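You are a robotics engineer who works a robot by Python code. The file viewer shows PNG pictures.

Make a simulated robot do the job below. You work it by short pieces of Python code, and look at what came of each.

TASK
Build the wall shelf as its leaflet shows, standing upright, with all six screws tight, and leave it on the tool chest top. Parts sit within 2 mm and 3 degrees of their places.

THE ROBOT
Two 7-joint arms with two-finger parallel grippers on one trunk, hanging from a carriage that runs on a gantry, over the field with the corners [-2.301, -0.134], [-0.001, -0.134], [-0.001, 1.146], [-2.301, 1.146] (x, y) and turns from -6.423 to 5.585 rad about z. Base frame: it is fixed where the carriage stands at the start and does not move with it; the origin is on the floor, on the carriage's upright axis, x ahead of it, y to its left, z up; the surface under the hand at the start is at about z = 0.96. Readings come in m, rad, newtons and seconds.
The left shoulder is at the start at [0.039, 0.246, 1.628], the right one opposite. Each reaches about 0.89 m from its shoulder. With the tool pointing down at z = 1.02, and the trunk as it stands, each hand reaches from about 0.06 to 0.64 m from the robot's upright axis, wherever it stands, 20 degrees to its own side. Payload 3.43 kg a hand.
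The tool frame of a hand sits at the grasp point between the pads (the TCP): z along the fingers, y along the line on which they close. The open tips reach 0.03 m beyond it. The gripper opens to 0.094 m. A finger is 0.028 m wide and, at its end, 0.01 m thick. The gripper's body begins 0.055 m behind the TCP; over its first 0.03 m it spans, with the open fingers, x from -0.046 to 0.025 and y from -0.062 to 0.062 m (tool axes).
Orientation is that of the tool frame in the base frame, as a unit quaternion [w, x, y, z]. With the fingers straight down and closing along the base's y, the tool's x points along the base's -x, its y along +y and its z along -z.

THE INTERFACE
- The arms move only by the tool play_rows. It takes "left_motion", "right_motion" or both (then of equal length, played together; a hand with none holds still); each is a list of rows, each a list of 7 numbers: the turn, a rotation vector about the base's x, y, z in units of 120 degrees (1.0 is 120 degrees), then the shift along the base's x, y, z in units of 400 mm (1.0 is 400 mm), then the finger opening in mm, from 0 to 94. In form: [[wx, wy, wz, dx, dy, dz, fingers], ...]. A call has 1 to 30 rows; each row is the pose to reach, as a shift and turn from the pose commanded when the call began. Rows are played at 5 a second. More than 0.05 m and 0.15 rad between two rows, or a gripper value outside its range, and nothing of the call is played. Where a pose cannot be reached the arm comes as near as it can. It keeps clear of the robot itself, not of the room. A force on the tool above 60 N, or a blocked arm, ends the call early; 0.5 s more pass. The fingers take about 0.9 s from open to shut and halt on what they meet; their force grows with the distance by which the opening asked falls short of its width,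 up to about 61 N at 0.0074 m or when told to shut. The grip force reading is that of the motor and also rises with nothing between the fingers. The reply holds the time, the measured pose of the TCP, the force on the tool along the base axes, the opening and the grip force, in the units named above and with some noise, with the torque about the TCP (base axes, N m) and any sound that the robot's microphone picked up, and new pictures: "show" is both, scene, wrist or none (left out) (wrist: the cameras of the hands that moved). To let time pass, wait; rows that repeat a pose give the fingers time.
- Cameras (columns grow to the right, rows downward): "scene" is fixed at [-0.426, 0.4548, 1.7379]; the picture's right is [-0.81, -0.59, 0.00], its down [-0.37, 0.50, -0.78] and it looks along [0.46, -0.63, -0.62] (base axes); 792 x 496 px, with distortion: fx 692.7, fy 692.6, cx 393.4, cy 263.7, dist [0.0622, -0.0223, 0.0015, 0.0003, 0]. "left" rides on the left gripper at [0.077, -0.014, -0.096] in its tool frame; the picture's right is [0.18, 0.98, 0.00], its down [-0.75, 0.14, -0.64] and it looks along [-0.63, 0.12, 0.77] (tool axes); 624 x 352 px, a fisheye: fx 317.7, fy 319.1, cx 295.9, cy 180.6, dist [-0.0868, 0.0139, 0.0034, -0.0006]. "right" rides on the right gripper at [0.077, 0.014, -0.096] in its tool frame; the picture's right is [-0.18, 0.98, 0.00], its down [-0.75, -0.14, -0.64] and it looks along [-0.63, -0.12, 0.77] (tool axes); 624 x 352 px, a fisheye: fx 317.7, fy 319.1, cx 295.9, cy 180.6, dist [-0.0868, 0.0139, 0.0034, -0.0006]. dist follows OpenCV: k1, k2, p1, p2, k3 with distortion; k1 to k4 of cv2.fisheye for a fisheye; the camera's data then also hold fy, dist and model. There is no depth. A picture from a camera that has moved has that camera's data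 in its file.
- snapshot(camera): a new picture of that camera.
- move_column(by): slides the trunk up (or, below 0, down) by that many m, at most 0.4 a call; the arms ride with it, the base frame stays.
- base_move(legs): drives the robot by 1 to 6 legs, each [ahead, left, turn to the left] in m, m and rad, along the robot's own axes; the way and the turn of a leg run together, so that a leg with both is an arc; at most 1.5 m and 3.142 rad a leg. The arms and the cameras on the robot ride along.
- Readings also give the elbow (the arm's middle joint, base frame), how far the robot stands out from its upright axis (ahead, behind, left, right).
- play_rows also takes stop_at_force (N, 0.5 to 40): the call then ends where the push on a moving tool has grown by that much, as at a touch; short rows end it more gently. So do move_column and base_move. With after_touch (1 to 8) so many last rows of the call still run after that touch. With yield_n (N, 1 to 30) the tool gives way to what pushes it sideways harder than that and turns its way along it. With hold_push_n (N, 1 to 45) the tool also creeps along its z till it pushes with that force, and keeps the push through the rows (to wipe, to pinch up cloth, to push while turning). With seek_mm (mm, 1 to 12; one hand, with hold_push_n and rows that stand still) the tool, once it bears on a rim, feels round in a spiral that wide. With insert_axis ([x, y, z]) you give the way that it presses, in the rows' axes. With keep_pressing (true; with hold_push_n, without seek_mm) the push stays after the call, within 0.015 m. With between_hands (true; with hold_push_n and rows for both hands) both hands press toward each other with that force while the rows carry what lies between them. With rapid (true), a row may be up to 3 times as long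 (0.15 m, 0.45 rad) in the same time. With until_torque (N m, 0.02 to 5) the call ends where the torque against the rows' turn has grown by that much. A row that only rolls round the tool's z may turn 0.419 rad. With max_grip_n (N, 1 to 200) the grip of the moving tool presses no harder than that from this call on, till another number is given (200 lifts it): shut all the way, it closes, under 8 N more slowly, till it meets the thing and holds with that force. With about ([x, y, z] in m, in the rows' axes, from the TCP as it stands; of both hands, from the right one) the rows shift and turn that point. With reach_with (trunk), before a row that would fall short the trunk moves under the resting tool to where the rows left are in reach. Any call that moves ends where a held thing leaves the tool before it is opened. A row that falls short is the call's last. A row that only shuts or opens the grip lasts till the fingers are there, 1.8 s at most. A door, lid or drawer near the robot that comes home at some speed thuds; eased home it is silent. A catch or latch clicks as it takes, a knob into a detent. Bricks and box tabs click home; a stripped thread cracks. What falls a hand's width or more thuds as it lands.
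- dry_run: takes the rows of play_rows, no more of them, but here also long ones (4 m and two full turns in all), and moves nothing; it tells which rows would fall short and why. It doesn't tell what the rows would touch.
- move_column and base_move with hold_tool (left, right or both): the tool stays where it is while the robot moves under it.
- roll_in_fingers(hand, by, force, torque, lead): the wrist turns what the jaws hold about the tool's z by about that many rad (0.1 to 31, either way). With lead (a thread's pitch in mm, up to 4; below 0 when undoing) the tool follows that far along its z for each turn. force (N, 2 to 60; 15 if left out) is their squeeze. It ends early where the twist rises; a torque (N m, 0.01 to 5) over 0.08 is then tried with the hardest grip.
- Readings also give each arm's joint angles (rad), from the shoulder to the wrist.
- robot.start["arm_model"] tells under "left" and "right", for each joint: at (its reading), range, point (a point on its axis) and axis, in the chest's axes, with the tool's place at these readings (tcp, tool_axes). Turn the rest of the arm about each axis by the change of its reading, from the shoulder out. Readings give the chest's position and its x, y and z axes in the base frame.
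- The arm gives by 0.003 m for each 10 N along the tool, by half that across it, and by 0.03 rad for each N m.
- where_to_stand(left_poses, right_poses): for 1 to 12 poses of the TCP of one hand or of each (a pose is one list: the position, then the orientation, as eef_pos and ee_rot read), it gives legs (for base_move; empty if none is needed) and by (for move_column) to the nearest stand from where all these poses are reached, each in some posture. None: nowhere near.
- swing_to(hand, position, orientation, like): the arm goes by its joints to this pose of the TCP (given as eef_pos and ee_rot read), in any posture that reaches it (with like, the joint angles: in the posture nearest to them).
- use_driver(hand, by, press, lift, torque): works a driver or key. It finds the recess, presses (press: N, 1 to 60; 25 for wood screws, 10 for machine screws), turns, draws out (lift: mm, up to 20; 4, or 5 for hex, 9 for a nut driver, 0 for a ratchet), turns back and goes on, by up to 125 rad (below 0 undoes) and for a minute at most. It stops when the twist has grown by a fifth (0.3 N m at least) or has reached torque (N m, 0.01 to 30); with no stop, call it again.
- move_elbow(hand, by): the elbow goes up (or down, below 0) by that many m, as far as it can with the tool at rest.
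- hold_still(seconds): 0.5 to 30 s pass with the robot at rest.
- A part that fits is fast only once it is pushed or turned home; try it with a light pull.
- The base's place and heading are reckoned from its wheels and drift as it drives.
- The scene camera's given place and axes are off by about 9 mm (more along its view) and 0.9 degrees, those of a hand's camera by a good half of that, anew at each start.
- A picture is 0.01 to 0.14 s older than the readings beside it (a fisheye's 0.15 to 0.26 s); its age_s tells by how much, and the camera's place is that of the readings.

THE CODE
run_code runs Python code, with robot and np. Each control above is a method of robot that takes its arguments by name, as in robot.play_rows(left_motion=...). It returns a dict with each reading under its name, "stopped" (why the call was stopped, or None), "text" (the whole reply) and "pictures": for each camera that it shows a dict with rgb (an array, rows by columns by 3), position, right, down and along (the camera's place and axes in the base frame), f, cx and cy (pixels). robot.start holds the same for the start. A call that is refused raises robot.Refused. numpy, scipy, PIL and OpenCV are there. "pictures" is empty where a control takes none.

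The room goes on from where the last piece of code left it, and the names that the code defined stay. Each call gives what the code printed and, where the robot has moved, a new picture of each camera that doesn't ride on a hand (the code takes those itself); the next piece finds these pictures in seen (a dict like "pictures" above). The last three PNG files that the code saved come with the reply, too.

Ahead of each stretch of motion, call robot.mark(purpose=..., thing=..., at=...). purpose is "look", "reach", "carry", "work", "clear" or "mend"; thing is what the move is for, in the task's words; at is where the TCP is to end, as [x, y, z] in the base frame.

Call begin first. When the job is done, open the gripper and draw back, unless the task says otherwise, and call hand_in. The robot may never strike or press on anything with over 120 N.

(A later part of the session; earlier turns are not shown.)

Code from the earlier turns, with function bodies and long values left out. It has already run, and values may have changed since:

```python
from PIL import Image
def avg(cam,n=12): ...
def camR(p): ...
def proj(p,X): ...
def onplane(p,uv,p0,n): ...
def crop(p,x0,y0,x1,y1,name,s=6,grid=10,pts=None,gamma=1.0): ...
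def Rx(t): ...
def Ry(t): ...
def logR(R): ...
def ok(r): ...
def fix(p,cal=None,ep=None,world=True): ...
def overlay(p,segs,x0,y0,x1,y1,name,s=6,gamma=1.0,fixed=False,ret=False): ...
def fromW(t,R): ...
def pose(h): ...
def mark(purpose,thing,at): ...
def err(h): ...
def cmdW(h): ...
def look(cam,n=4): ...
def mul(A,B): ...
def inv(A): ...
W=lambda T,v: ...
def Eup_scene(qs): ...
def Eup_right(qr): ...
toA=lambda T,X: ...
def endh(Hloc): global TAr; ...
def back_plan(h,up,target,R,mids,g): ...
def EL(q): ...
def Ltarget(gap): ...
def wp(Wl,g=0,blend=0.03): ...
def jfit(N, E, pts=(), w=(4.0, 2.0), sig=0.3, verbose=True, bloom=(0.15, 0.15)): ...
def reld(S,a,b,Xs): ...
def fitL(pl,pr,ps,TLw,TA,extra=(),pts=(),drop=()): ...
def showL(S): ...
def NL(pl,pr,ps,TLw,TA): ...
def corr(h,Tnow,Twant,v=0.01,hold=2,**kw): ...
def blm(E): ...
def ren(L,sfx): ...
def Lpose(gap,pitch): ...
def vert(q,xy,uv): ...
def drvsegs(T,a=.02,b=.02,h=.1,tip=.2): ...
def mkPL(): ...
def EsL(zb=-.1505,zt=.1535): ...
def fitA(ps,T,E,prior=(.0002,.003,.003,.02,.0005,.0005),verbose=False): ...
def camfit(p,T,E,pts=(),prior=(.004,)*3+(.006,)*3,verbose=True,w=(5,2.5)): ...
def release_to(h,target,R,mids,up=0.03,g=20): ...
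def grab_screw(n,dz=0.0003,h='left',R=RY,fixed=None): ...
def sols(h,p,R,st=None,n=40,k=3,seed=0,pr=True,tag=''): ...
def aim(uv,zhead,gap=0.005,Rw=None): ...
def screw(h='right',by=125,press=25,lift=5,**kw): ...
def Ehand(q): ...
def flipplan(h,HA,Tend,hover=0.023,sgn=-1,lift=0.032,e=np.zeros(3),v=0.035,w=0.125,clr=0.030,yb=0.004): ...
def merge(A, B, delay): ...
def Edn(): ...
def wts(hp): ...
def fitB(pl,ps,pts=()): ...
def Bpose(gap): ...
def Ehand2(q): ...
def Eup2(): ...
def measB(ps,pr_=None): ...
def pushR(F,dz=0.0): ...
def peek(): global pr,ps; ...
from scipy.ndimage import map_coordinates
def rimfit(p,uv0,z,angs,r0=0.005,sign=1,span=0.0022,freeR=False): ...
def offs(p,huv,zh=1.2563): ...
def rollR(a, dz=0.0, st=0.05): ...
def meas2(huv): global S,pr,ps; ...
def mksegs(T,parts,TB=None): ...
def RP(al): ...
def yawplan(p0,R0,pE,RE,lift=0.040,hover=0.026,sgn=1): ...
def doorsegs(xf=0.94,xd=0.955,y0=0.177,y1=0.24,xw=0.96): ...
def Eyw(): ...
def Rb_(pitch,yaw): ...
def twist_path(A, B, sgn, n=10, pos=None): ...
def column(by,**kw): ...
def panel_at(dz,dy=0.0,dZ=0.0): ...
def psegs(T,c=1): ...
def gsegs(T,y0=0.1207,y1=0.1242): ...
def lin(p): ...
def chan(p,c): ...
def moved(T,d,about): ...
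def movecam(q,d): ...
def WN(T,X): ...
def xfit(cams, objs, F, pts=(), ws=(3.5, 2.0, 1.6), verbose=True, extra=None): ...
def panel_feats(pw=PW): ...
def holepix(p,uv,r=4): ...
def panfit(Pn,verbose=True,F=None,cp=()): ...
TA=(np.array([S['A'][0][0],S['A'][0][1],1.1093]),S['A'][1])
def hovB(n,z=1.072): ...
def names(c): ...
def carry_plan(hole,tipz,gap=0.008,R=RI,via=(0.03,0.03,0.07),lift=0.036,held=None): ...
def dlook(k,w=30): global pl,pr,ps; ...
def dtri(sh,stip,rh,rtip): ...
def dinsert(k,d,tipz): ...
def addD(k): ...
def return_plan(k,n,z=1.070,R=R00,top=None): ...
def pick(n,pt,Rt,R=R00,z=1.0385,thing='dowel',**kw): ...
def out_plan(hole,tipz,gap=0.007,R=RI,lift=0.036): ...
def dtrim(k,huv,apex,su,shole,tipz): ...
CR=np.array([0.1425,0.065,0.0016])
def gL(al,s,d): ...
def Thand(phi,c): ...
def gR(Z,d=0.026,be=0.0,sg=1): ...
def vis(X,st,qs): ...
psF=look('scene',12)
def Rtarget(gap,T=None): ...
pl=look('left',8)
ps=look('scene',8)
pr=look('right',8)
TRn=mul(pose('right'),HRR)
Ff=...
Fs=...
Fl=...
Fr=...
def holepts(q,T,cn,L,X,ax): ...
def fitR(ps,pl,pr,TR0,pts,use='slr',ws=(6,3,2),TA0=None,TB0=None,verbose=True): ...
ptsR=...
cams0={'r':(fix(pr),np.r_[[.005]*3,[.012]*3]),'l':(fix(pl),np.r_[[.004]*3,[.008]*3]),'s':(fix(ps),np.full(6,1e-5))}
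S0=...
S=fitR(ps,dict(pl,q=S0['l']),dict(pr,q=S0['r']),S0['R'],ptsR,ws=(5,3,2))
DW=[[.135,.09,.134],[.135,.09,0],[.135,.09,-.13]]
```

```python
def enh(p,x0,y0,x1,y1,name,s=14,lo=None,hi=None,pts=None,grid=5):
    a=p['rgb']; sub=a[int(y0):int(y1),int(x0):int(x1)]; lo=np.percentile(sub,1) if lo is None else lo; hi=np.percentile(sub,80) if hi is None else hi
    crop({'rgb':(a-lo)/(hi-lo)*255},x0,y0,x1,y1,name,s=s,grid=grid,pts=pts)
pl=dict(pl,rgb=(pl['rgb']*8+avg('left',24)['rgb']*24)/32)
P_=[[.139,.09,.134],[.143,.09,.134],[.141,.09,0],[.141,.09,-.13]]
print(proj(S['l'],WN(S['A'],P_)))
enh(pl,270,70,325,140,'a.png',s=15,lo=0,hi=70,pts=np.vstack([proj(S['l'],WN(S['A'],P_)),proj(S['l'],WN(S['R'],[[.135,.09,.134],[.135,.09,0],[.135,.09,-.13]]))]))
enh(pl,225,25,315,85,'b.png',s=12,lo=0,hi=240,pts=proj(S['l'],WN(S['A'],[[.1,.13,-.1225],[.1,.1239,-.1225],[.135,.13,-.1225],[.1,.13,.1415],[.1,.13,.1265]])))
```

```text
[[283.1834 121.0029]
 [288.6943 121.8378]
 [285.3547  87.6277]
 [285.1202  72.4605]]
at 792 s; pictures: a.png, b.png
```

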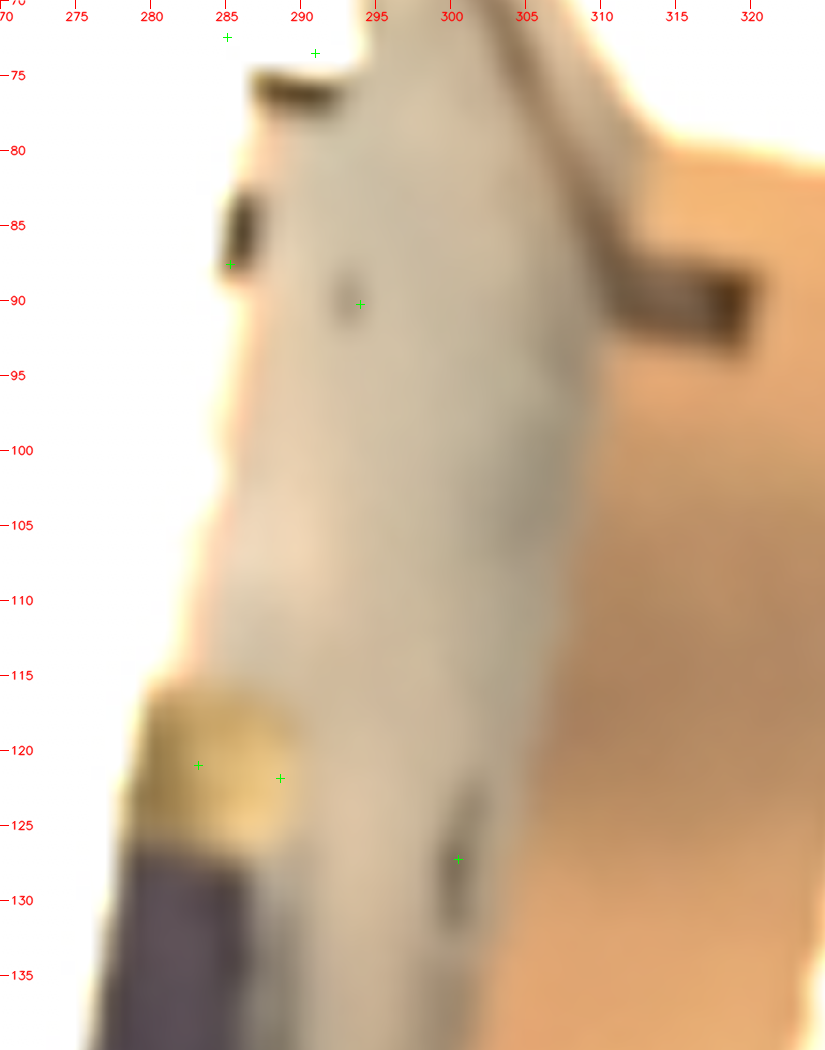

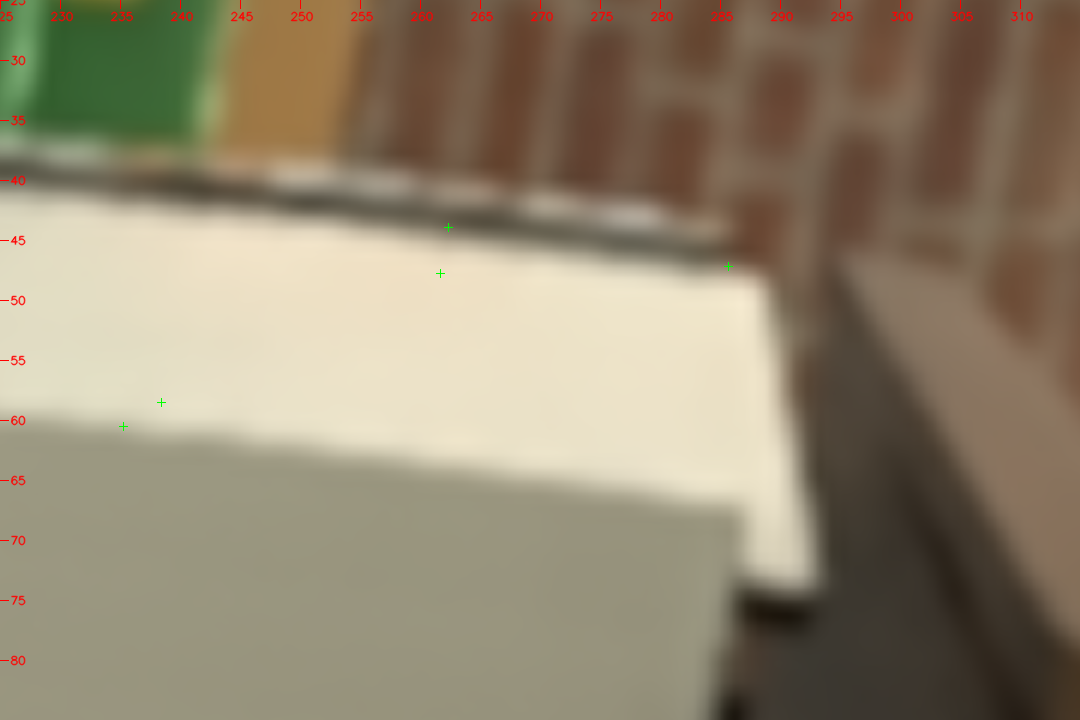

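```python
Fl=[f for f in Fl if f[1]!='B' and not(f[1]=='A' and f[2][0]<-0.05)]+[('l','B',[.03,.1239,-.1225],[.13,.1239,-.1225],'e','g',.4)]
pts2=ptsR[:7]+[('l','A',[.139,.09,.134],(283.4,121.2),np.array([2,.25])),('l','A',[.1415,.09,0],(286.2,85.4),np.array([2,.3]))]
S=fitR(ps,dict(pl,q=S0['l']),dict(pr,q=S0['r']),S0['R'],pts2,ws=(4,3,2))
reld(S,'R','A',DW); reld(S,'R','B',DW[2:]); reld(S,'B','A',[DW[2],[.135,.0345,-.13]])
for use in ('sl','sr'):
    S_=fitR(ps,dict(pl,q=S0['l']),dict(pr,q=S0['r']),S0['R'],pts2,use=use,ws=(4,3,2),verbose=False); print(use); reld(S_,'R','A',DW)
overlay(S['l'],mksegs(S['R'],['R'])+mksegs(S['A'],['T','P']),245,30,345,255,'a.png',s=5,gamma=.6,fixed=True)
```

```text
f [-0. -0.  0. -0. -0. -0.] | s [ 0.  0. -0.  0.  0.  0.] | l [-0.3 -0.5  1.7 -3.7 -2.5 -4.5] | r [ 1.7 -1.8  0.3 -0.2  5.4  0.4] | A [-0.2 -1.   0.5 -2.1 -1.9  1.8] | B [ 0.4 -1.1  0.3 -2.2  1.2  2.1] | R [ 0.7 -0.1 -0.  -7.9 -3.2  2.1] | 
fA:24 0.18±0.24; fA:17 -0.07±0.14; fA:24 -0.16±0.21; fA:18 -0.05±0.06; fA:15 0.09±0.06; fA:21 -0.12±0.43; fA:22 -0.13±0.17; fB:24 0.01±0.15; fB:22 0.02±0.05; fB:24 -0.02±0.35; fB:11 0.05±0.16; sR:24 -0.05±0.11; sR:5 -0.02±0.08; sR:18 0.09±0.43; sR:23 0.04±0.13; sR:4 0.12±0.13; lA:24 -0.01±0.26; lA:24 0.03±0.11; lA:14 -0.05±0.43; lR:19 -0.09±0.42; lR:18 0.13±0.40; lR:5 -0.05±0.10; lR:10 0.03±0.12; lR:3 0.04±0.09; lB:22 0.11±0.08; rR:19 -0.10±0.74; rR:19 0.17±0.56; rR:24 0.00±0.14; rA:24 0.04±0.09; rA:24 -0.06±0.58; rA:13 0.15±0.56; rA:24 0.07±0.10;
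pts [array([-0.7,  0.2]), array([-0.7,  0. ]), array([-0.2,  0.2]), array([-0.1, -0.1]), array([-0.1, -1.4]), array([-0.1, -1. ]), array([0.3, 1.2]), array([-0.3, -0.1]), array([-1. ,  0.2])]
rel (mm, part axes)
 [[16.83 -2.48  0.31]
 [15.84 -1.75  0.32]
 [14.88 -1.05  0.32]] sd [[0.11, 0.11, 0.17], [0.15, 0.2, 0.17], [0.24, 0.36, 0.17]] rot [ 5.4  7.4 -1.5]
rel (mm, part axes)
 [[14.88 -0.99 -0.74]] sd [[0.29, 0.54, 0.25]] rot [ 5.2 10.5 -1.4]
rel (mm, part axes)
 [[-0.01 -0.05  1.02]
 [-0.01 -0.05  1.  ]] sd [[0.15, 0.38, 0.22], [0.15, 0.38, 0.25]] rot [ 0.3 -3.1 -0.1]
sl
rel (mm, part axes)
 [[16.93 -2.53  0.17]
 [16.14 -1.99  0.17]
 [15.38 -1.47  0.18]] sd [[0.12, 0.14, 0.27], [0.22, 0.32, 0.27], [0.37, 0.53, 0.27]] rot [ 4.   5.9 -0. ]
sr
rel (mm, part axes)
 [[16.64 -1.6   0.54]
 [15.68 -1.1   0.55]
 [14.74 -0.62  0.55]] sd [[0.32, 0.4, 0.26], [0.22, 0.3, 0.26], [0.23, 0.36, 0.26]] rot [ 3.7  7.2 -1.3]
at 792 s; pictures: a.png
```

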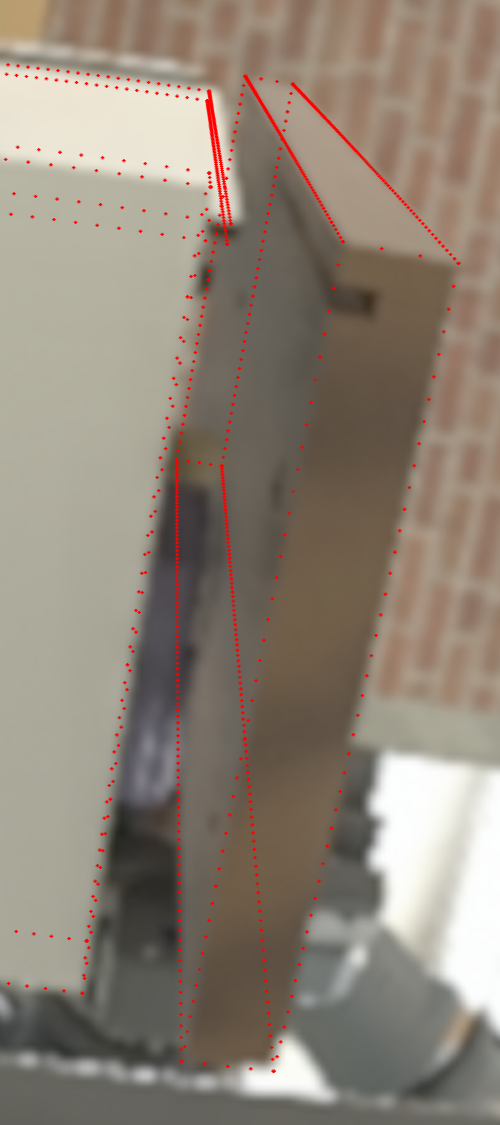

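```python
enh(pl,280,38,322,82,'a.png',s=20,lo=30,hi=150,pts=proj(S['l'],WN(S['R'],[[.135,.13,-.1498],[.15,.13,-.1498],[.135,.11,-.1498],[.135,.13,0]])))
a=pl['rgb']; rb=(a[...,0]-a[...,2]); crop({'rgb':np.repeat((rb[...,None]*5+40),3,2)},270,35,330,135,'b.png',s=10,grid=10,pts=proj(S['l'],WN(S['R'],[[.135,y,-.1498] for y in (0.02,.04,.06,.11,.13)])))
enh(pl,265,150,305,250,'c.png',s=10,lo=0,hi=80,pts=proj(S['l'],WN(S['R'],[[.135,0,z] for z in (0,.04,.08,.12,.153)]+[[.135,.0345,.134]])))
```

```text
at 792 s; pictures: a.png, b.png, c.png
```

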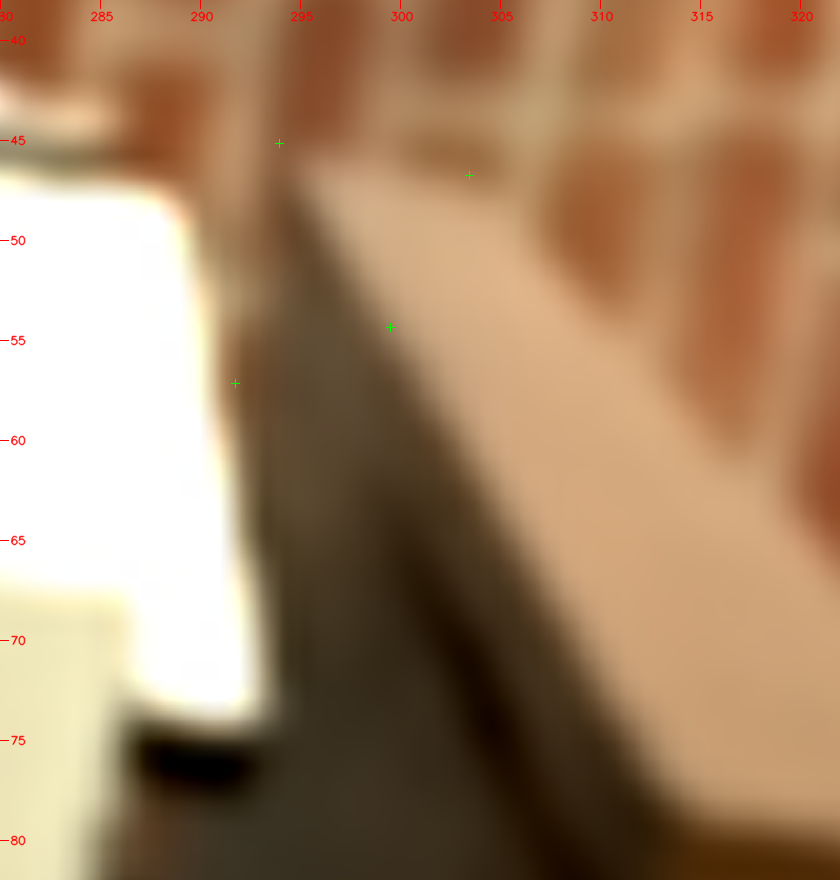

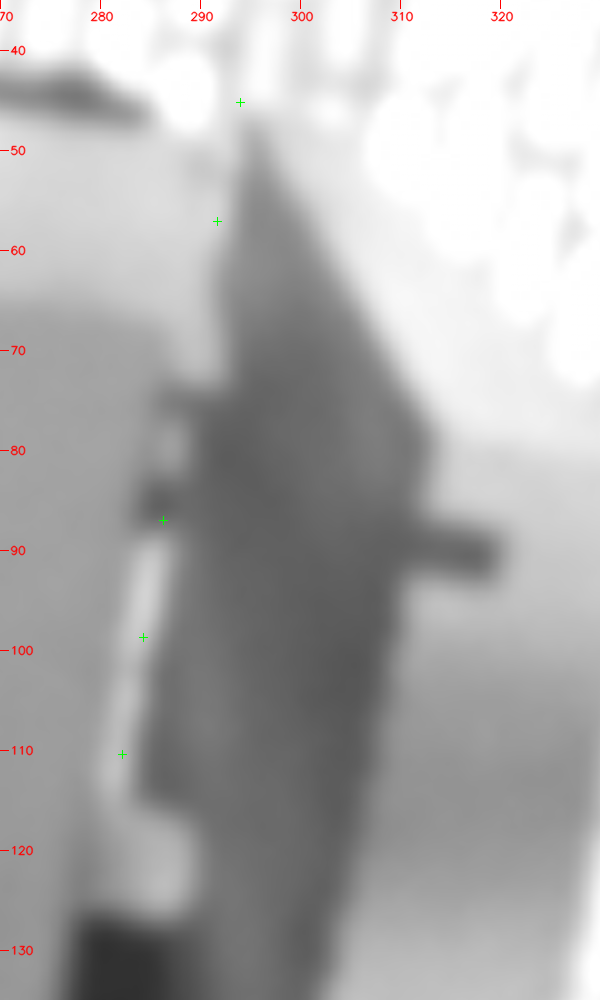

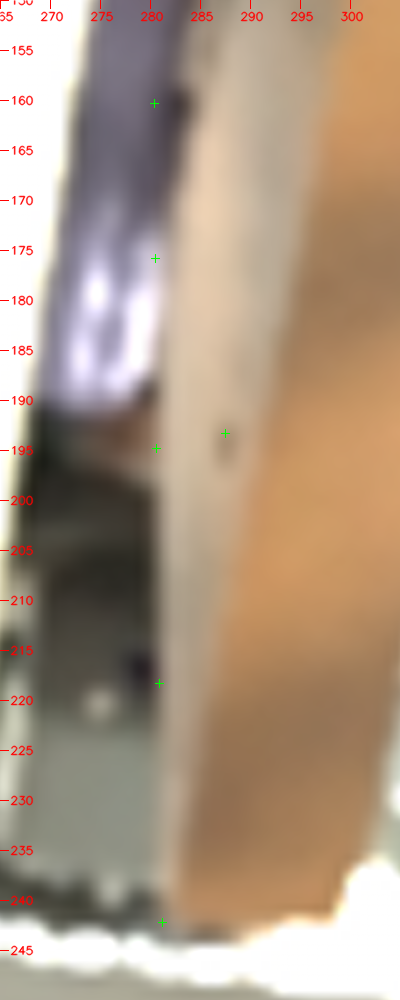

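```python
Fl=Fl+[('l','R',[.135,.02,-.1498],[.135,.05,-.1498],'e','rb',.3),('l','R',[.135,0,.09],[.135,0,.125],'e','g',.2),('l','R',[.137,.13,-.1498],[.148,.13,-.1498],'e','b',.3)]
pts3=pts2[:4]+[('l','R',[.135,.09,0],(293.2,89.9),.3)]+pts2[5:6]+pts2[7:]+[('l','R',[.135,.13,-.1498],(294.8,46.2),.4),('l','R',[.135,.11,-.1498],(293.2,58),np.array([.3,3]))]
for use in ('sl','slr'):
    S=fitR(ps,dict(pl,q=S0['l']),dict(pr,q=S0['r']),S0['R'],pts3,use=use,ws=(4,3,2)); print(use); reld(S,'R','A',DW); reld(S,'R','B',DW[2:]); reld(S,'B','A',[DW[2]])
overlay(S['l'],mksegs(S['R'],['R'])+mksegs(S['A'],['T','P']),245,30,345,255,'a.png',s=5,gamma=.6,fixed=True)
```

```text
f [-0. -0.  0. -0. -0. -0.] | s [ 0.  0. -0.  0.  0.  0.] | l [-0.1 -0.1  2.  -3.6 -4.  -3.2] | r [-0. -0.  0.  0. -0. -0.] | A [-0.2 -1.   0.4 -2.7 -2.5  2.5] | B [ 0.5 -1.3  0.1 -2.5  1.1  2.4] | R [ 0.4  0.4  0.4 -7.3 -1.9  0.5] | 
fA:24 0.15±0.24; fA:17 -0.07±0.15; fA:24 -0.14±0.21; fA:18 -0.05±0.08; fA:15 0.08±0.08; fA:21 -0.06±0.43; fA:22 -0.11±0.16; fB:24 0.01±0.14; fB:22 0.02±0.06; fB:24 -0.01±0.35; fB:11 0.06±0.14; sR:24 -0.02±0.12; sR:5 0.03±0.07; sR:18 0.07±0.43; sR:23 0.01±0.12; sR:4 0.19±0.10; lA:24 -0.04±0.26; lA:24 0.02±0.13; lA:14 -0.04±0.42; lR:19 -0.07±0.39; lR:19 0.13±0.63; lR:5 -0.04±0.09; lR:10 0.05±0.12; lR:3 0.02±0.09; lB:22 0.10±0.08; lR:5 0.21±0.11; lR:7 0.05±0.06; lR:4 0.07±0.26;
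pts [array([-0.7,  0.1]), array([-0.8, -0. ]), array([-0.3,  0.1]), array([ 0.1, -0. ]), array([ 0.3, -1.1]), array([ 0.1, -0.9]), array([-0.3, -0.1]), array([-1. ,  0.2]), array([-0.4, -0.4]), array([-1. , -0.2])]
sl
rel (mm, part axes)
 [[17.01 -2.58  0.06]
 [16.29 -2.17  0.06]
 [15.59 -1.76  0.07]] sd [[0.12, 0.13, 0.24], [0.24, 0.26, 0.24], [0.4, 0.42, 0.24]] rot [ 3.1  5.4 -0.2]
rel (mm, part axes)
 [[15.59 -1.77 -1.15]] sd [[0.35, 0.3, 0.25]] rot [ 3.2  9.  -0.4]
rel (mm, part axes)
 [[-0.01  0.01  1.16]] sd [[0.15, 0.37, 0.21]] rot [-0.1 -3.6  0.2]
f [ 0. -0.  0. -0. -0. -0.] | s [-0.  0. -0.  0.  0.  0.] | l [-0.  -0.2  2.1 -3.4 -4.9 -3. ] | r [ 1.1 -1.4  0.4  0.6  4.4 -1.1] | A [-0.2 -1.   0.5 -1.6 -1.8  2.4] | B [ 0.5 -1.3  0.3 -1.3  1.6  1.7] | R [ 0.5  0.2  0.2 -7.6 -2.7  0.9] | 
fA:24 0.17±0.27; fA:17 -0.05±0.16; fA:24 -0.17±0.22; fA:18 -0.06±0.06; fA:15 0.10±0.07; fA:21 -0.15±0.42; fA:22 -0.15±0.16; fB:24 0.03±0.14; fB:22 0.01±0.05; fB:24 -0.03±0.40; fB:11 0.07±0.15; sR:24 -0.05±0.10; sR:5 0.00±0.10; sR:18 0.07±0.44; sR:23 0.03±0.13; sR:4 0.16±0.08; lA:24 -0.01±0.27; lA:24 0.03±0.12; lA:14 -0.08±0.42; lR:19 -0.09±0.39; lR:18 0.18±0.42; lR:5 -0.04±0.09; lR:10 0.02±0.12; lR:3 0.09±0.08; lB:22 0.19±0.08; lR:5 0.16±0.12; lR:7 0.09±0.07; lR:4 0.05±0.22; rR:18 -0.10±0.50; rR:19 0.18±0.54; rR:24 0.01±0.11; rA:24 0.05±0.07; rA:24 -0.11±0.60; rA:13 0.19±0.52; rA:24 0.11±0.08;
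pts [array([-0.7,  0.1]), array([-0.7, -0. ]), array([-0.3,  0.2]), array([ 0., -0.]), array([ 0.3, -1.1]), array([ 0.1, -0.9]), array([-0.3, -0.2]), array([-0.8,  0.3]), array([-0.4, -0.4]), array([-1. , -0.3])]
slr
rel (mm, part axes)
 [[16.95 -2.59  0.11]
 [16.02 -2.1   0.12]
 [15.12 -1.63  0.12]] sd [[0.1, 0.11, 0.18], [0.13, 0.17, 0.18], [0.22, 0.28, 0.18]] rot [ 3.6  6.9 -1.7]
rel (mm, part axes)
 [[15.15 -1.66 -1.02]] sd [[0.24, 0.35, 0.22]] rot [ 4.3 10.3 -2. ]
rel (mm, part axes)
 [[-0.04  0.02  1.09]] sd [[0.15, 0.37, 0.23]] rot [-0.7 -3.4  0.3]
at 792 s; pictures: a.png
```

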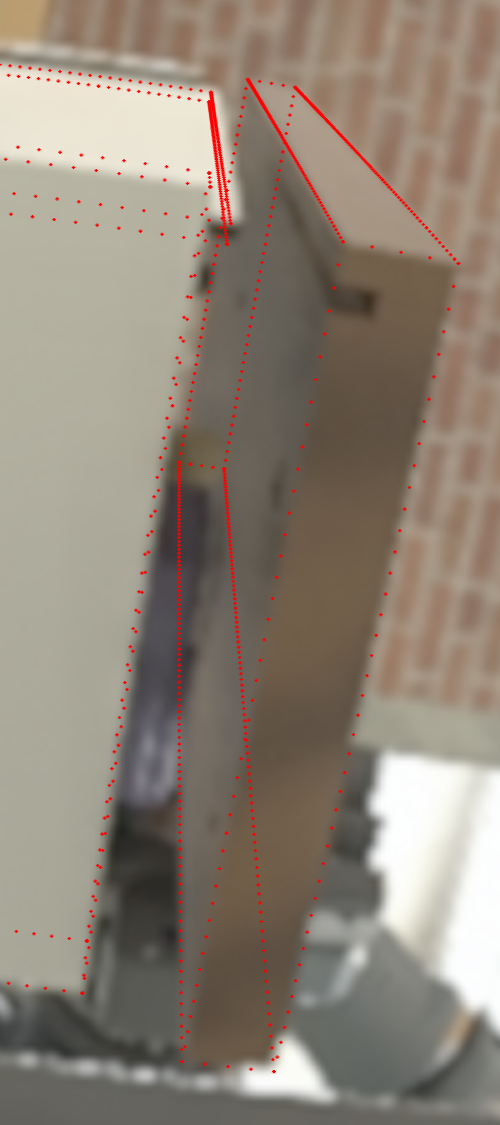

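```python
ims=[]
for k,Z,T_ in (('T',.134,S['A']),('M',0,S['A']),('B',-.13,S['A'])):
    c=W(T_,[.135,.09,Z]); u,v=proj(S['f'],c)[0]; segs=[]
    for X in (.135,.143):
        P_=WN(T_,[[X,.09+.003*np.cos(a),Z+.003*np.sin(a)] for a in np.linspace(0,6.283,13)]); segs+=[(a,b,1) for a,b in zip(P_[:-1],P_[1:])]
    segs+=[(W(T_,[.135,.06,Z+s*.0075]),W(T_,[.135,.115,Z+s*.0075]),0) for s in(1,-1)]
    ims.append(overlay(S['f'],segs,int(u)-11,int(v)-14,int(u)+11,int(v)+9,'x',s=19,fixed=True,ret=True))
Image.fromarray(np.hstack(ims)).save('a.png')
ims=[]
for Z in (.134,0,-.13):
    T_=S['R']; u,v=proj(S['s'],W(T_,[.15,.0345,Z]))[0]
    P_=WN(T_,[[.15,.0345+.0055*np.cos(a),Z+.0055*np.sin(a)] for a in np.linspace(0,6.283,17)]); segs=[(a,b,1) for a,b in zip(P_[:-1],P_[1:])]
    ims.append(overlay(S['s'],segs,int(u)-11,int(v)-8,int(u)+11,int(v)+8,'x',s=19,fixed=True,ret=True))
Image.fromarray(np.hstack(ims)).save('b.png')
```

```text
at 792 s; pictures: a.png, b.png
```

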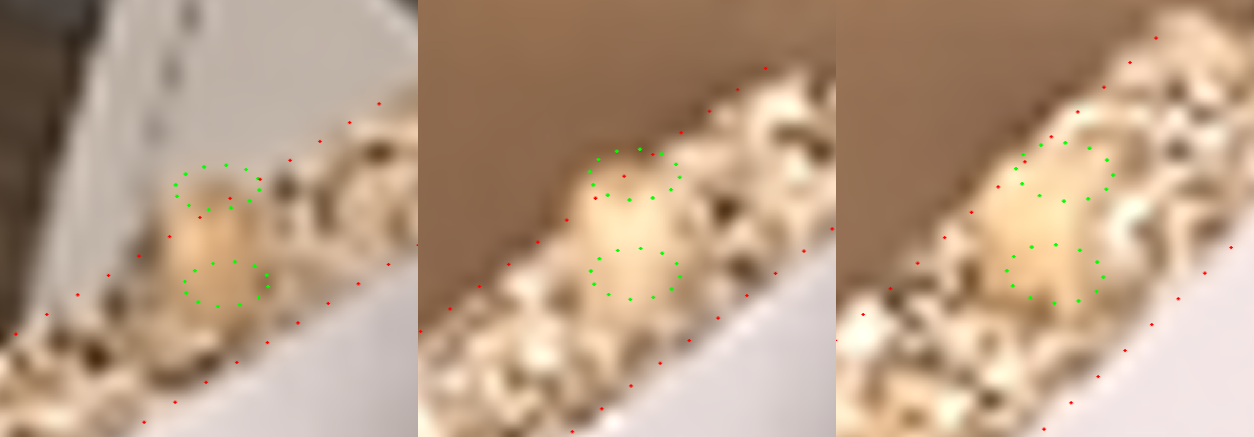

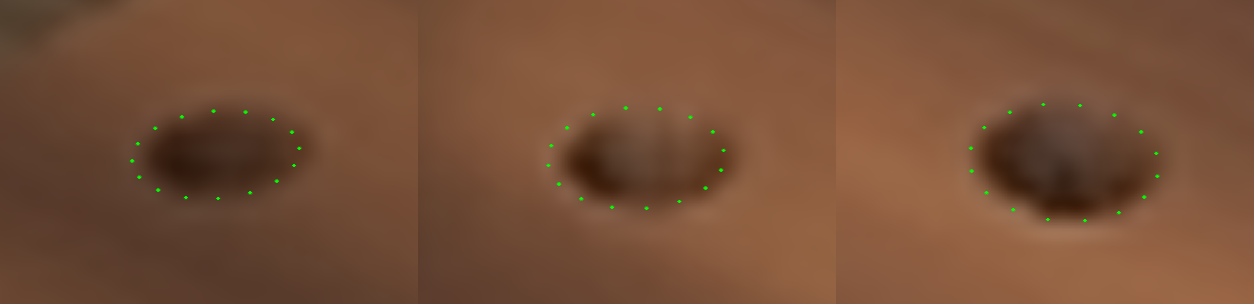

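```python
print(proj(S['f'],WN(S['A'],DW)),proj(S['f'],WN(S['B'],DW[2:])))
print(toA(S['A'],onplane(S['f'],[(295.2,179.5),(375.0,213.8)],W(S['A'],[.135,0,0]),S['A'][1][:,0])))
ims=[]
for k,Z,T_ in (('T',.134,S['A']),('M',0,S['A']),('B',-.13,S['A'])):
    c=W(T_,[.135,.0345,Z]); u,v=proj(S['f'],c)[0]; segs=[]
    P_=WN(T_,[[.135,.0345+.0025*np.cos(a),Z+.0025*np.sin(a)] for a in np.linspace(0,6.283,9)]); segs+=[(a,b,1) for a,b in zip(P_[:-1],P_[1:])]
    segs+=[(W(T_,[.135,0,Z+s*.0075]),W(T_,[.135,.115,Z+s*.0075]),0) for s in(1,-1)]+[(W(T_,[.135,0,Z-.0075]),W(T_,[.135,0,Z+.0075]),0)]+[(W(T_,[.135,0,Z+s*.0075]),W(T_,[.1,0,Z+s*.0075]),0) for s in(1,-1)]
    ims.append(overlay(S['f'],segs,int(u)-26,int(v)-10,int(u)+9,int(v)+26,'x',s=12,fixed=True,ret=True))
Image.fromarray(np.hstack(ims)).save('a.png')
```

```text
[[295.8968 178.923 ]
 [375.4196 212.3869]
 [463.5043 249.3912]] [[462.7195 249.0743]]
[[ 0.135   0.0883  0.1338]
 [ 0.135   0.0872 -0.0014]]
at 792 s; pictures: a.png
```

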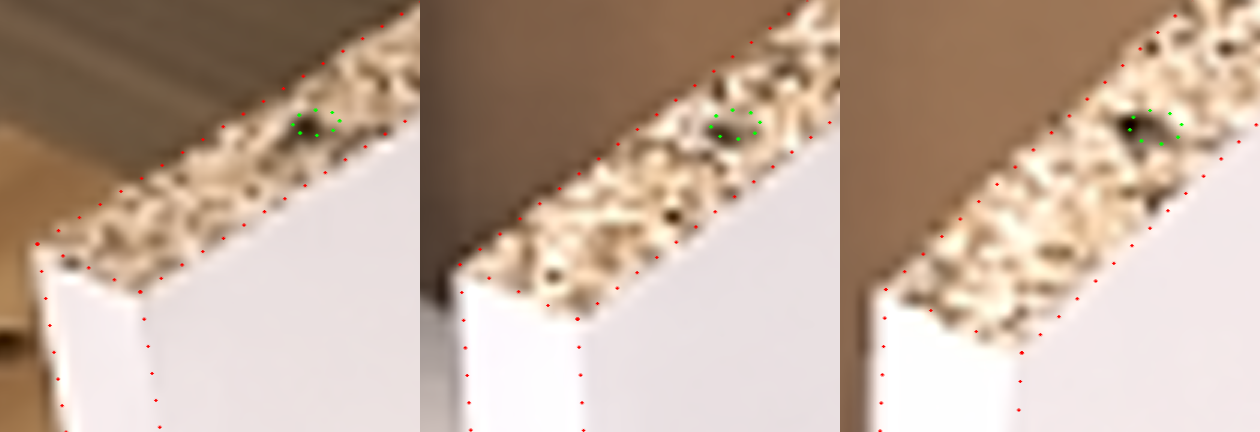

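```python
def Rwant(SA,gT,gB,dZ=0.0,dy=0.0,yaw=0.0):
    pit=(gT-gB)/0.264; Rl=Ry(pit)@Rx(yaw); c=np.array([.135,.09,.134]); return mul(SA,(c-Rl@c+[gT,dy,dZ],Rl))
Rnow=moved(S['R'],np.r_[0,0,0,S['A'][1]@[-0.002,-0.002,0]],[.135,.09,.134])   # blend with the direct readings
print(toA(S['A'],WN(Rnow,DW))-DW)
Tw=Rwant(S['A'],0.0108,0.0118,dZ=0.0008); print(toA(S['A'],WN(Tw,DW))-DW)
mark('carry','right side',cmdW('right')[0]-[0,0,0.017])
p0=pose('right'); r=ok(corr('right',Rnow,Tw,v=0.004,hold=3,quiet=True)); print(r['right_mean force'],r['right_ft_torque'],err('right'))
Sprev=S; TRg=mul(mul(pose('right'),inv(p0)),S['R'])
pl=look('left',16); ps=look('scene',12); pr=look('right',8)
enh(pl,270,70,325,140,'a.png',s=15,lo=0,hi=70); enh(pl,265,35,345,255,'b.png',s=5,lo=0,hi=200,grid=10)
```

```text
[[ 0.0169 -0.0026  0.0001]
 [ 0.0163 -0.0024  0.0001]
 [ 0.0156 -0.0022  0.0001]]
[[0.0108 0.     0.0008]
 [0.0113 0.     0.0008]
 [0.0118 0.     0.0008]]
move [ 0.9  -2.45 -5.2 ] [ 1.7  8.7 -1.6]
[0.43, -0.05, -0.09] [0.16, -0.15, 0.01] [ 5.1 -2.  -1.   0.9  1.3  4.2]
at 793 s; pictures: scene, a.png, b.png
```

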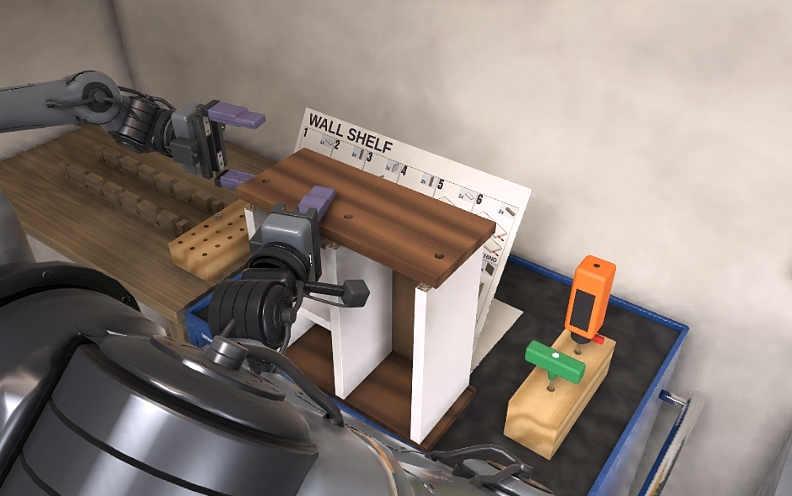

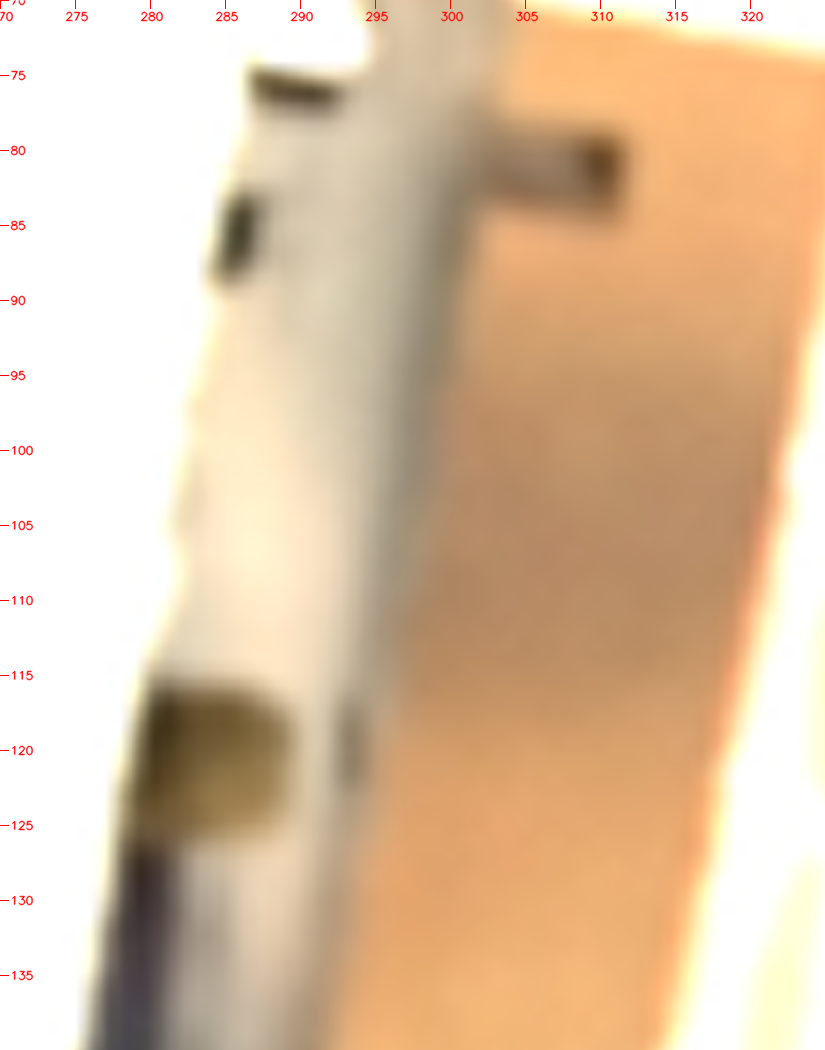

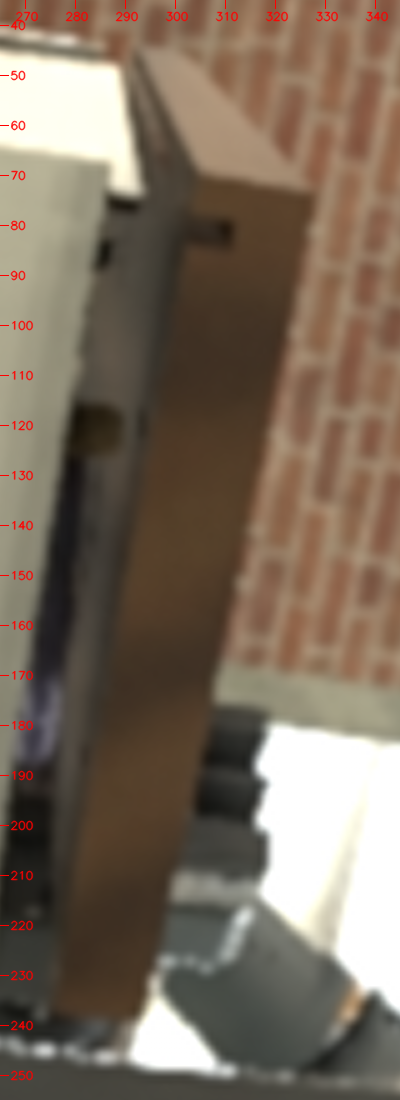

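```python
def holecen(q,T,Z,y=.0345,X=.15,r=.0055):
    # centre of a hole outline by radial edge template (scene camera)
    im=np.log(lin(q).mean(2)+0.003); a=np.linspace(0,2*np.pi,40,endpoint=False); c=proj(q,W(T,[X,y,Z]))[0]
    ring=lambda rr: proj(q,WN(T,np.c_[np.full(40,X),y+rr*np.cos(a),Z+rr*np.sin(a)]))-c
    ri,ro=ring(r-.0013),ring(r+.0013); best=(-9,)
    for du in np.arange(-3,3.01,.1):
        for dv in np.arange(-3,3.01,.1):
            f=lambda R_: map_coordinates(im,[R_[:,1]+c[1]+dv,R_[:,0]+c[0]+du],order=1)
            d=f(ro)-f(ri); best=max(best,(np.sqrt(np.clip(d,0,None)).mean(),du,dv))
    return c+best[1:]
def hpts(ps,T): q=fix(ps); return [('s','R',[.15,.0345,Z],tuple(holecen(q,T,Z)),.4) for Z in (.134,0,-.13)]
Tg=moved(TRg,np.r_[0,-0.001,0,0,0,0],CR)
ptsN=hpts(ps,Tg)+[('l','R',[.135,.09,.134],(293.4,119.6),.5),('l','A',[.139,.09,.134],(283.3,120.9),np.array([2,.25])),('l','A',[.1415,.09,0],(286.0,85.6),np.array([2,.3])),('l','R',[.135,.13,-.1498],(291.3,43.8),.6)]
print([p[3] for p in ptsN[:3]])
Fl0=list(Fl); Fl=[f for f in Fl0 if not(f[1]=='R' and f[2][2]==-.1498 and f[2][1]==.02)]
qr1=movecam(fix(pr),np.r_[Sprev['r']['position']-fix(dict(pr,tool=fromW(*p0)))['position'],logR(camR(Sprev['r'])@camR(fix(dict(pr,tool=fromW(*p0)))).T)])
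S=fitR(ps,dict(pl,q=dict(Sprev['l'],rgb=pl['rgb'])),dict(pr,q=qr1),Tg,ptsN,ws=(5,3,2),TA0=Sprev['A'],TB0=Sprev['B']); reld(S,'R','A',DW); reld(S,'R','B',DW[2:])
overlay(S['l'],mksegs(S['R'],['R'])+mksegs(S['A'],['T','P']),245,30,345,255,'a.png',s=5,gamma=.6,fixed=True)
overlay(S['r'],mksegs(S['R'],['R'])+mksegs(S['A'],['T','M','P']),120,0,624,260,'b.png',s=2.5,gamma=.7,fixed=True)
```

```text
[(np.float64(265.73179959007564), np.float64(180.55116678246927)), (np.float64(347.7340532001102), np.float64(216.04957345137524)), (np.float64(438.8438270951565), np.float64(255.70317203076814))]
f [ 0.  0. -0.  0.  0.  0.] | s [-0. -0.  0. -0. -0. -0.] | l [ 0.1 -0.5 -1.7 -4.9  4.  -3.2] | r [-0.3 -0.5 -1.5 -7.  -6.4 -0.3] | A [ 0.7 -0.4 -1.1 -4.9  0.2 -0.7] | B [ 0.4 -0.5 -1.  -3.7 -0.6  0.9] | R [-1.1  0.6 -0.3 -8.2 -5.1 -1.9] | 
fA:24 0.05±0.13; fA:17 -0.10±0.11; fA:24 -0.37±0.08; fA:18 -0.04±0.08; fA:15 0.22±0.10; fA:21 0.06±0.56; fA:22 0.10±0.20; fB:24 -0.03±0.15; fB:22 -0.01±0.08; fB:24 0.10±0.37; fB:11 0.03±0.16; sR:23 0.07±0.23; sR:5 -0.07±0.04; sR:18 0.16±0.09; sR:23 0.02±0.15; sR:4 0.13±0.17; lA:24 0.04±0.38; lA:24 -0.04±0.11; lA:13 -0.02±0.37; lR:20 -0.18±0.30; lR:24 0.06±0.41; lR:5 0.03±0.12; lR:7 -0.00±0.16; lR:4 0.14±0.10; lB:22 -0.15±0.10; lR:7 -0.17±0.18; lR:4 0.12±0.37; rR:19 -0.07±0.56; rR:19 -0.02±0.38; rR:24 0.06±0.11; rA:24 0.02±0.19; rA:24 -0.10±0.64; rA:15 -0.03±0.75; rA:24 0.15±0.14;
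pts [array([-0.2, -0.3]), array([-0.3,  0.1]), array([-0.1,  0.3]), array([-0.2,  0.5]), array([0. , 0.2]), array([-0.8, -0.2]), array([ 0.1, -0.4])]
rel (mm, part axes)
 [[10.76  1.84  0.07]
 [10.74  1.32  0.08]
 [10.72  0.82  0.08]] sd [[0.11, 0.11, 0.16], [0.12, 0.17, 0.16], [0.19, 0.29, 0.16]] rot [-3.8  0.1  1.4]
rel (mm, part axes)
 [[10.69  0.48 -0.66]] sd [[0.23, 0.36, 0.22]] rot [-4.7  2.7 -0.1]
at 793 s; pictures: a.png, b.png
```

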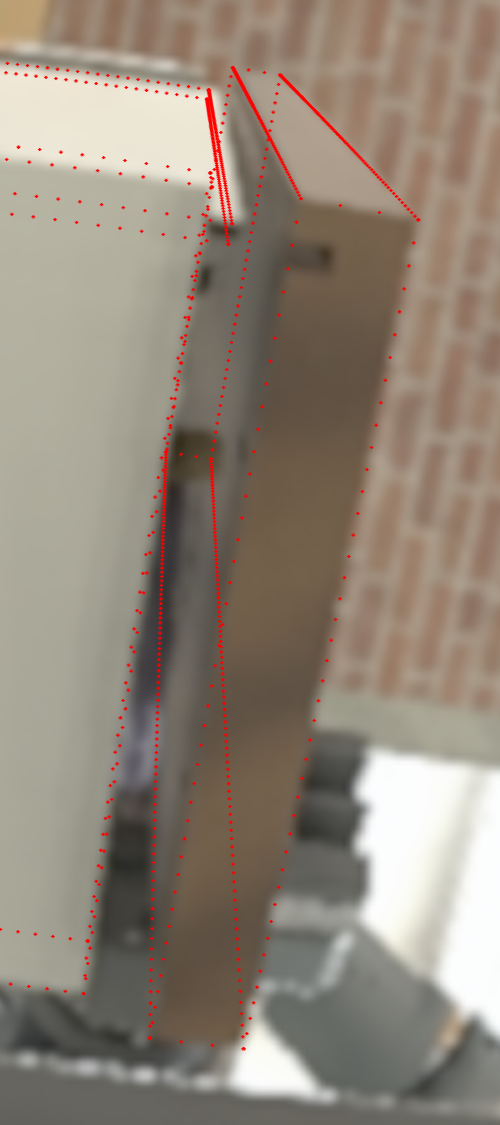

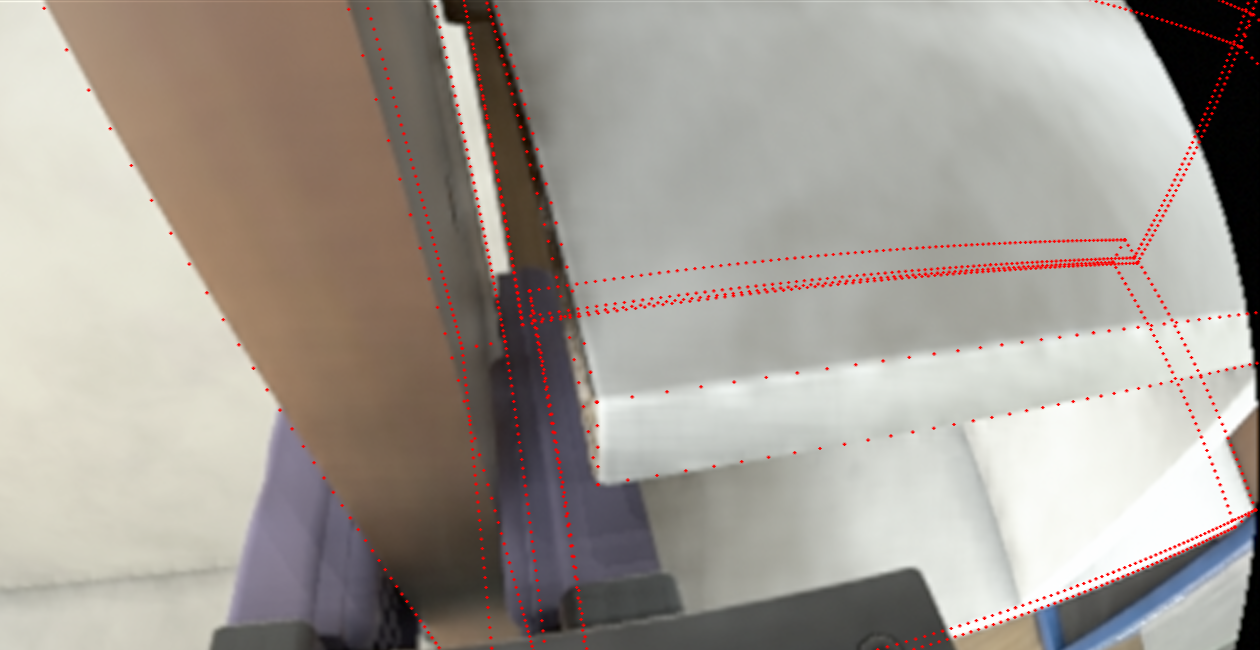

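```python
def remeas(Sprev,p0,extra=()):
    global pl,ps,pr
    pl=look('left',12); ps=look('scene',12); pr=look('right',8); Tg=mul(mul(pose('right'),inv(p0)),Sprev['R'])
    D=mul(pose('right'),inv(p0)); q=Sprev['r']; qr1=dict(q,rgb=pr['rgb'],position=W(D,q['position']),right=D[1]@q['right'],down=D[1]@q['down'],along=D[1]@q['along'])
    pts=hpts(ps,Tg)+[('l','A',[.139,.09,.134],(283.3,120.9),np.array([2,.3]))]+list(extra)
    S=fitR(ps,dict(pl,q=dict(Sprev['l'],rgb=pl['rgb'])),dict(pr,q=qr1),Tg,pts,ws=(5,3,2),TA0=Sprev['A'],TB0=Sprev['B']); reld(S,'R','A',DW); reld(S,'R','B',DW[2:])
    enh(pl,270,60,325,135,'a.png',s=14,lo=0,hi=70); overlay(S['l'],mksegs(S['R'],['R'])+mksegs(S['A'],['T']),245,30,345,255,'b.png',s=5,gamma=.6,fixed=True)
    return S
Tw=Rwant(S['A'],0.0092,0.0098,dZ=0.0004,dy=0.0002); p0=pose('right'); Sprev=S
r=ok(corr('right',S['R'],Tw,v=0.003,hold=3,quiet=True)); print(r['right_mean force'],r['right_ft_torque'],err('right'))
S=remeas(Sprev,p0)
```

```text
move [ 0.1   1.27 -1.42] [-1.4  2.4  3.8]
[-0.22, -0.16, -0.07] [0.15, -0.17, -0.03] [ 3.8 -2.1 -0.6  3.1  2.2  8.7]
f [ 0.  0. -0.  0.  0.  0.] | s [-0. -0.  0. -0. -0. -0.] | l [-0.   0.1  1.5 -1.6 -6.   1.1] | r [ 0.6 -0.2  0.1 -2.2  1.6  1.2] | A [ 0.2 -0.3 -0.2 -0.9 -0.5  0.2] | B [ 0.2 -0.3 -0.3 -1.1 -0.4  0.9] | R [ 0.7 -0.1  0.1 -1.5  0.5  0.4] | 
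fA:24 0.06±0.12; fA:17 -0.09±0.12; fA:24 -0.31±0.08; fA:18 -0.07±0.10; fA:15 0.22±0.11; fA:21 0.05±0.57; fA:22 0.07±0.22; fB:24 -0.04±0.17; fB:22 -0.02±0.10; fB:24 0.11±0.36; fB:11 0.04±0.16; sR:24 0.10±0.18; sR:5 0.00±0.05; sR:18 0.12±0.13; sR:23 0.02±0.14; sR:4 0.10±0.12; lA:24 0.05±0.22; lA:24 -0.03±0.09; lA:14 -0.10±0.48; lR:18 -0.10±0.51; lR:22 0.09±0.68; lR:5 0.01±0.07; lR:8 0.04±0.11; lR:3 0.11±0.56; lB:22 -0.20±0.10; lR:7 -0.07±0.19; lR:4 0.07±0.16; rR:19 -0.04±0.42; rR:19 0.02±0.37; rR:24 0.03±0.09; rA:24 0.02±0.17; rA:24 -0.07±0.71; rA:12 0.10±0.27; rA:24 0.10±0.12;
pts [array([-0.2, -0.2]), array([-0.4,  0. ]), array([-0.2,  0.3]), array([-0.2,  0.3])]
rel (mm, part axes)
 [[ 9.59 -0.24 -0.01]
 [10.14  0.38 -0.  ]
 [10.67  0.98 -0.  ]] sd [[0.11, 0.11, 0.17], [0.12, 0.18, 0.17], [0.19, 0.29, 0.17]] rot [ 4.6 -4.1  1.8]
rel (mm, part axes)
 [[10.66  0.7  -0.76]] sd [[0.23, 0.36, 0.21]] rot [ 3.1 -1.5  0.5]
at 794 s; pictures: scene, a.png, b.png
```

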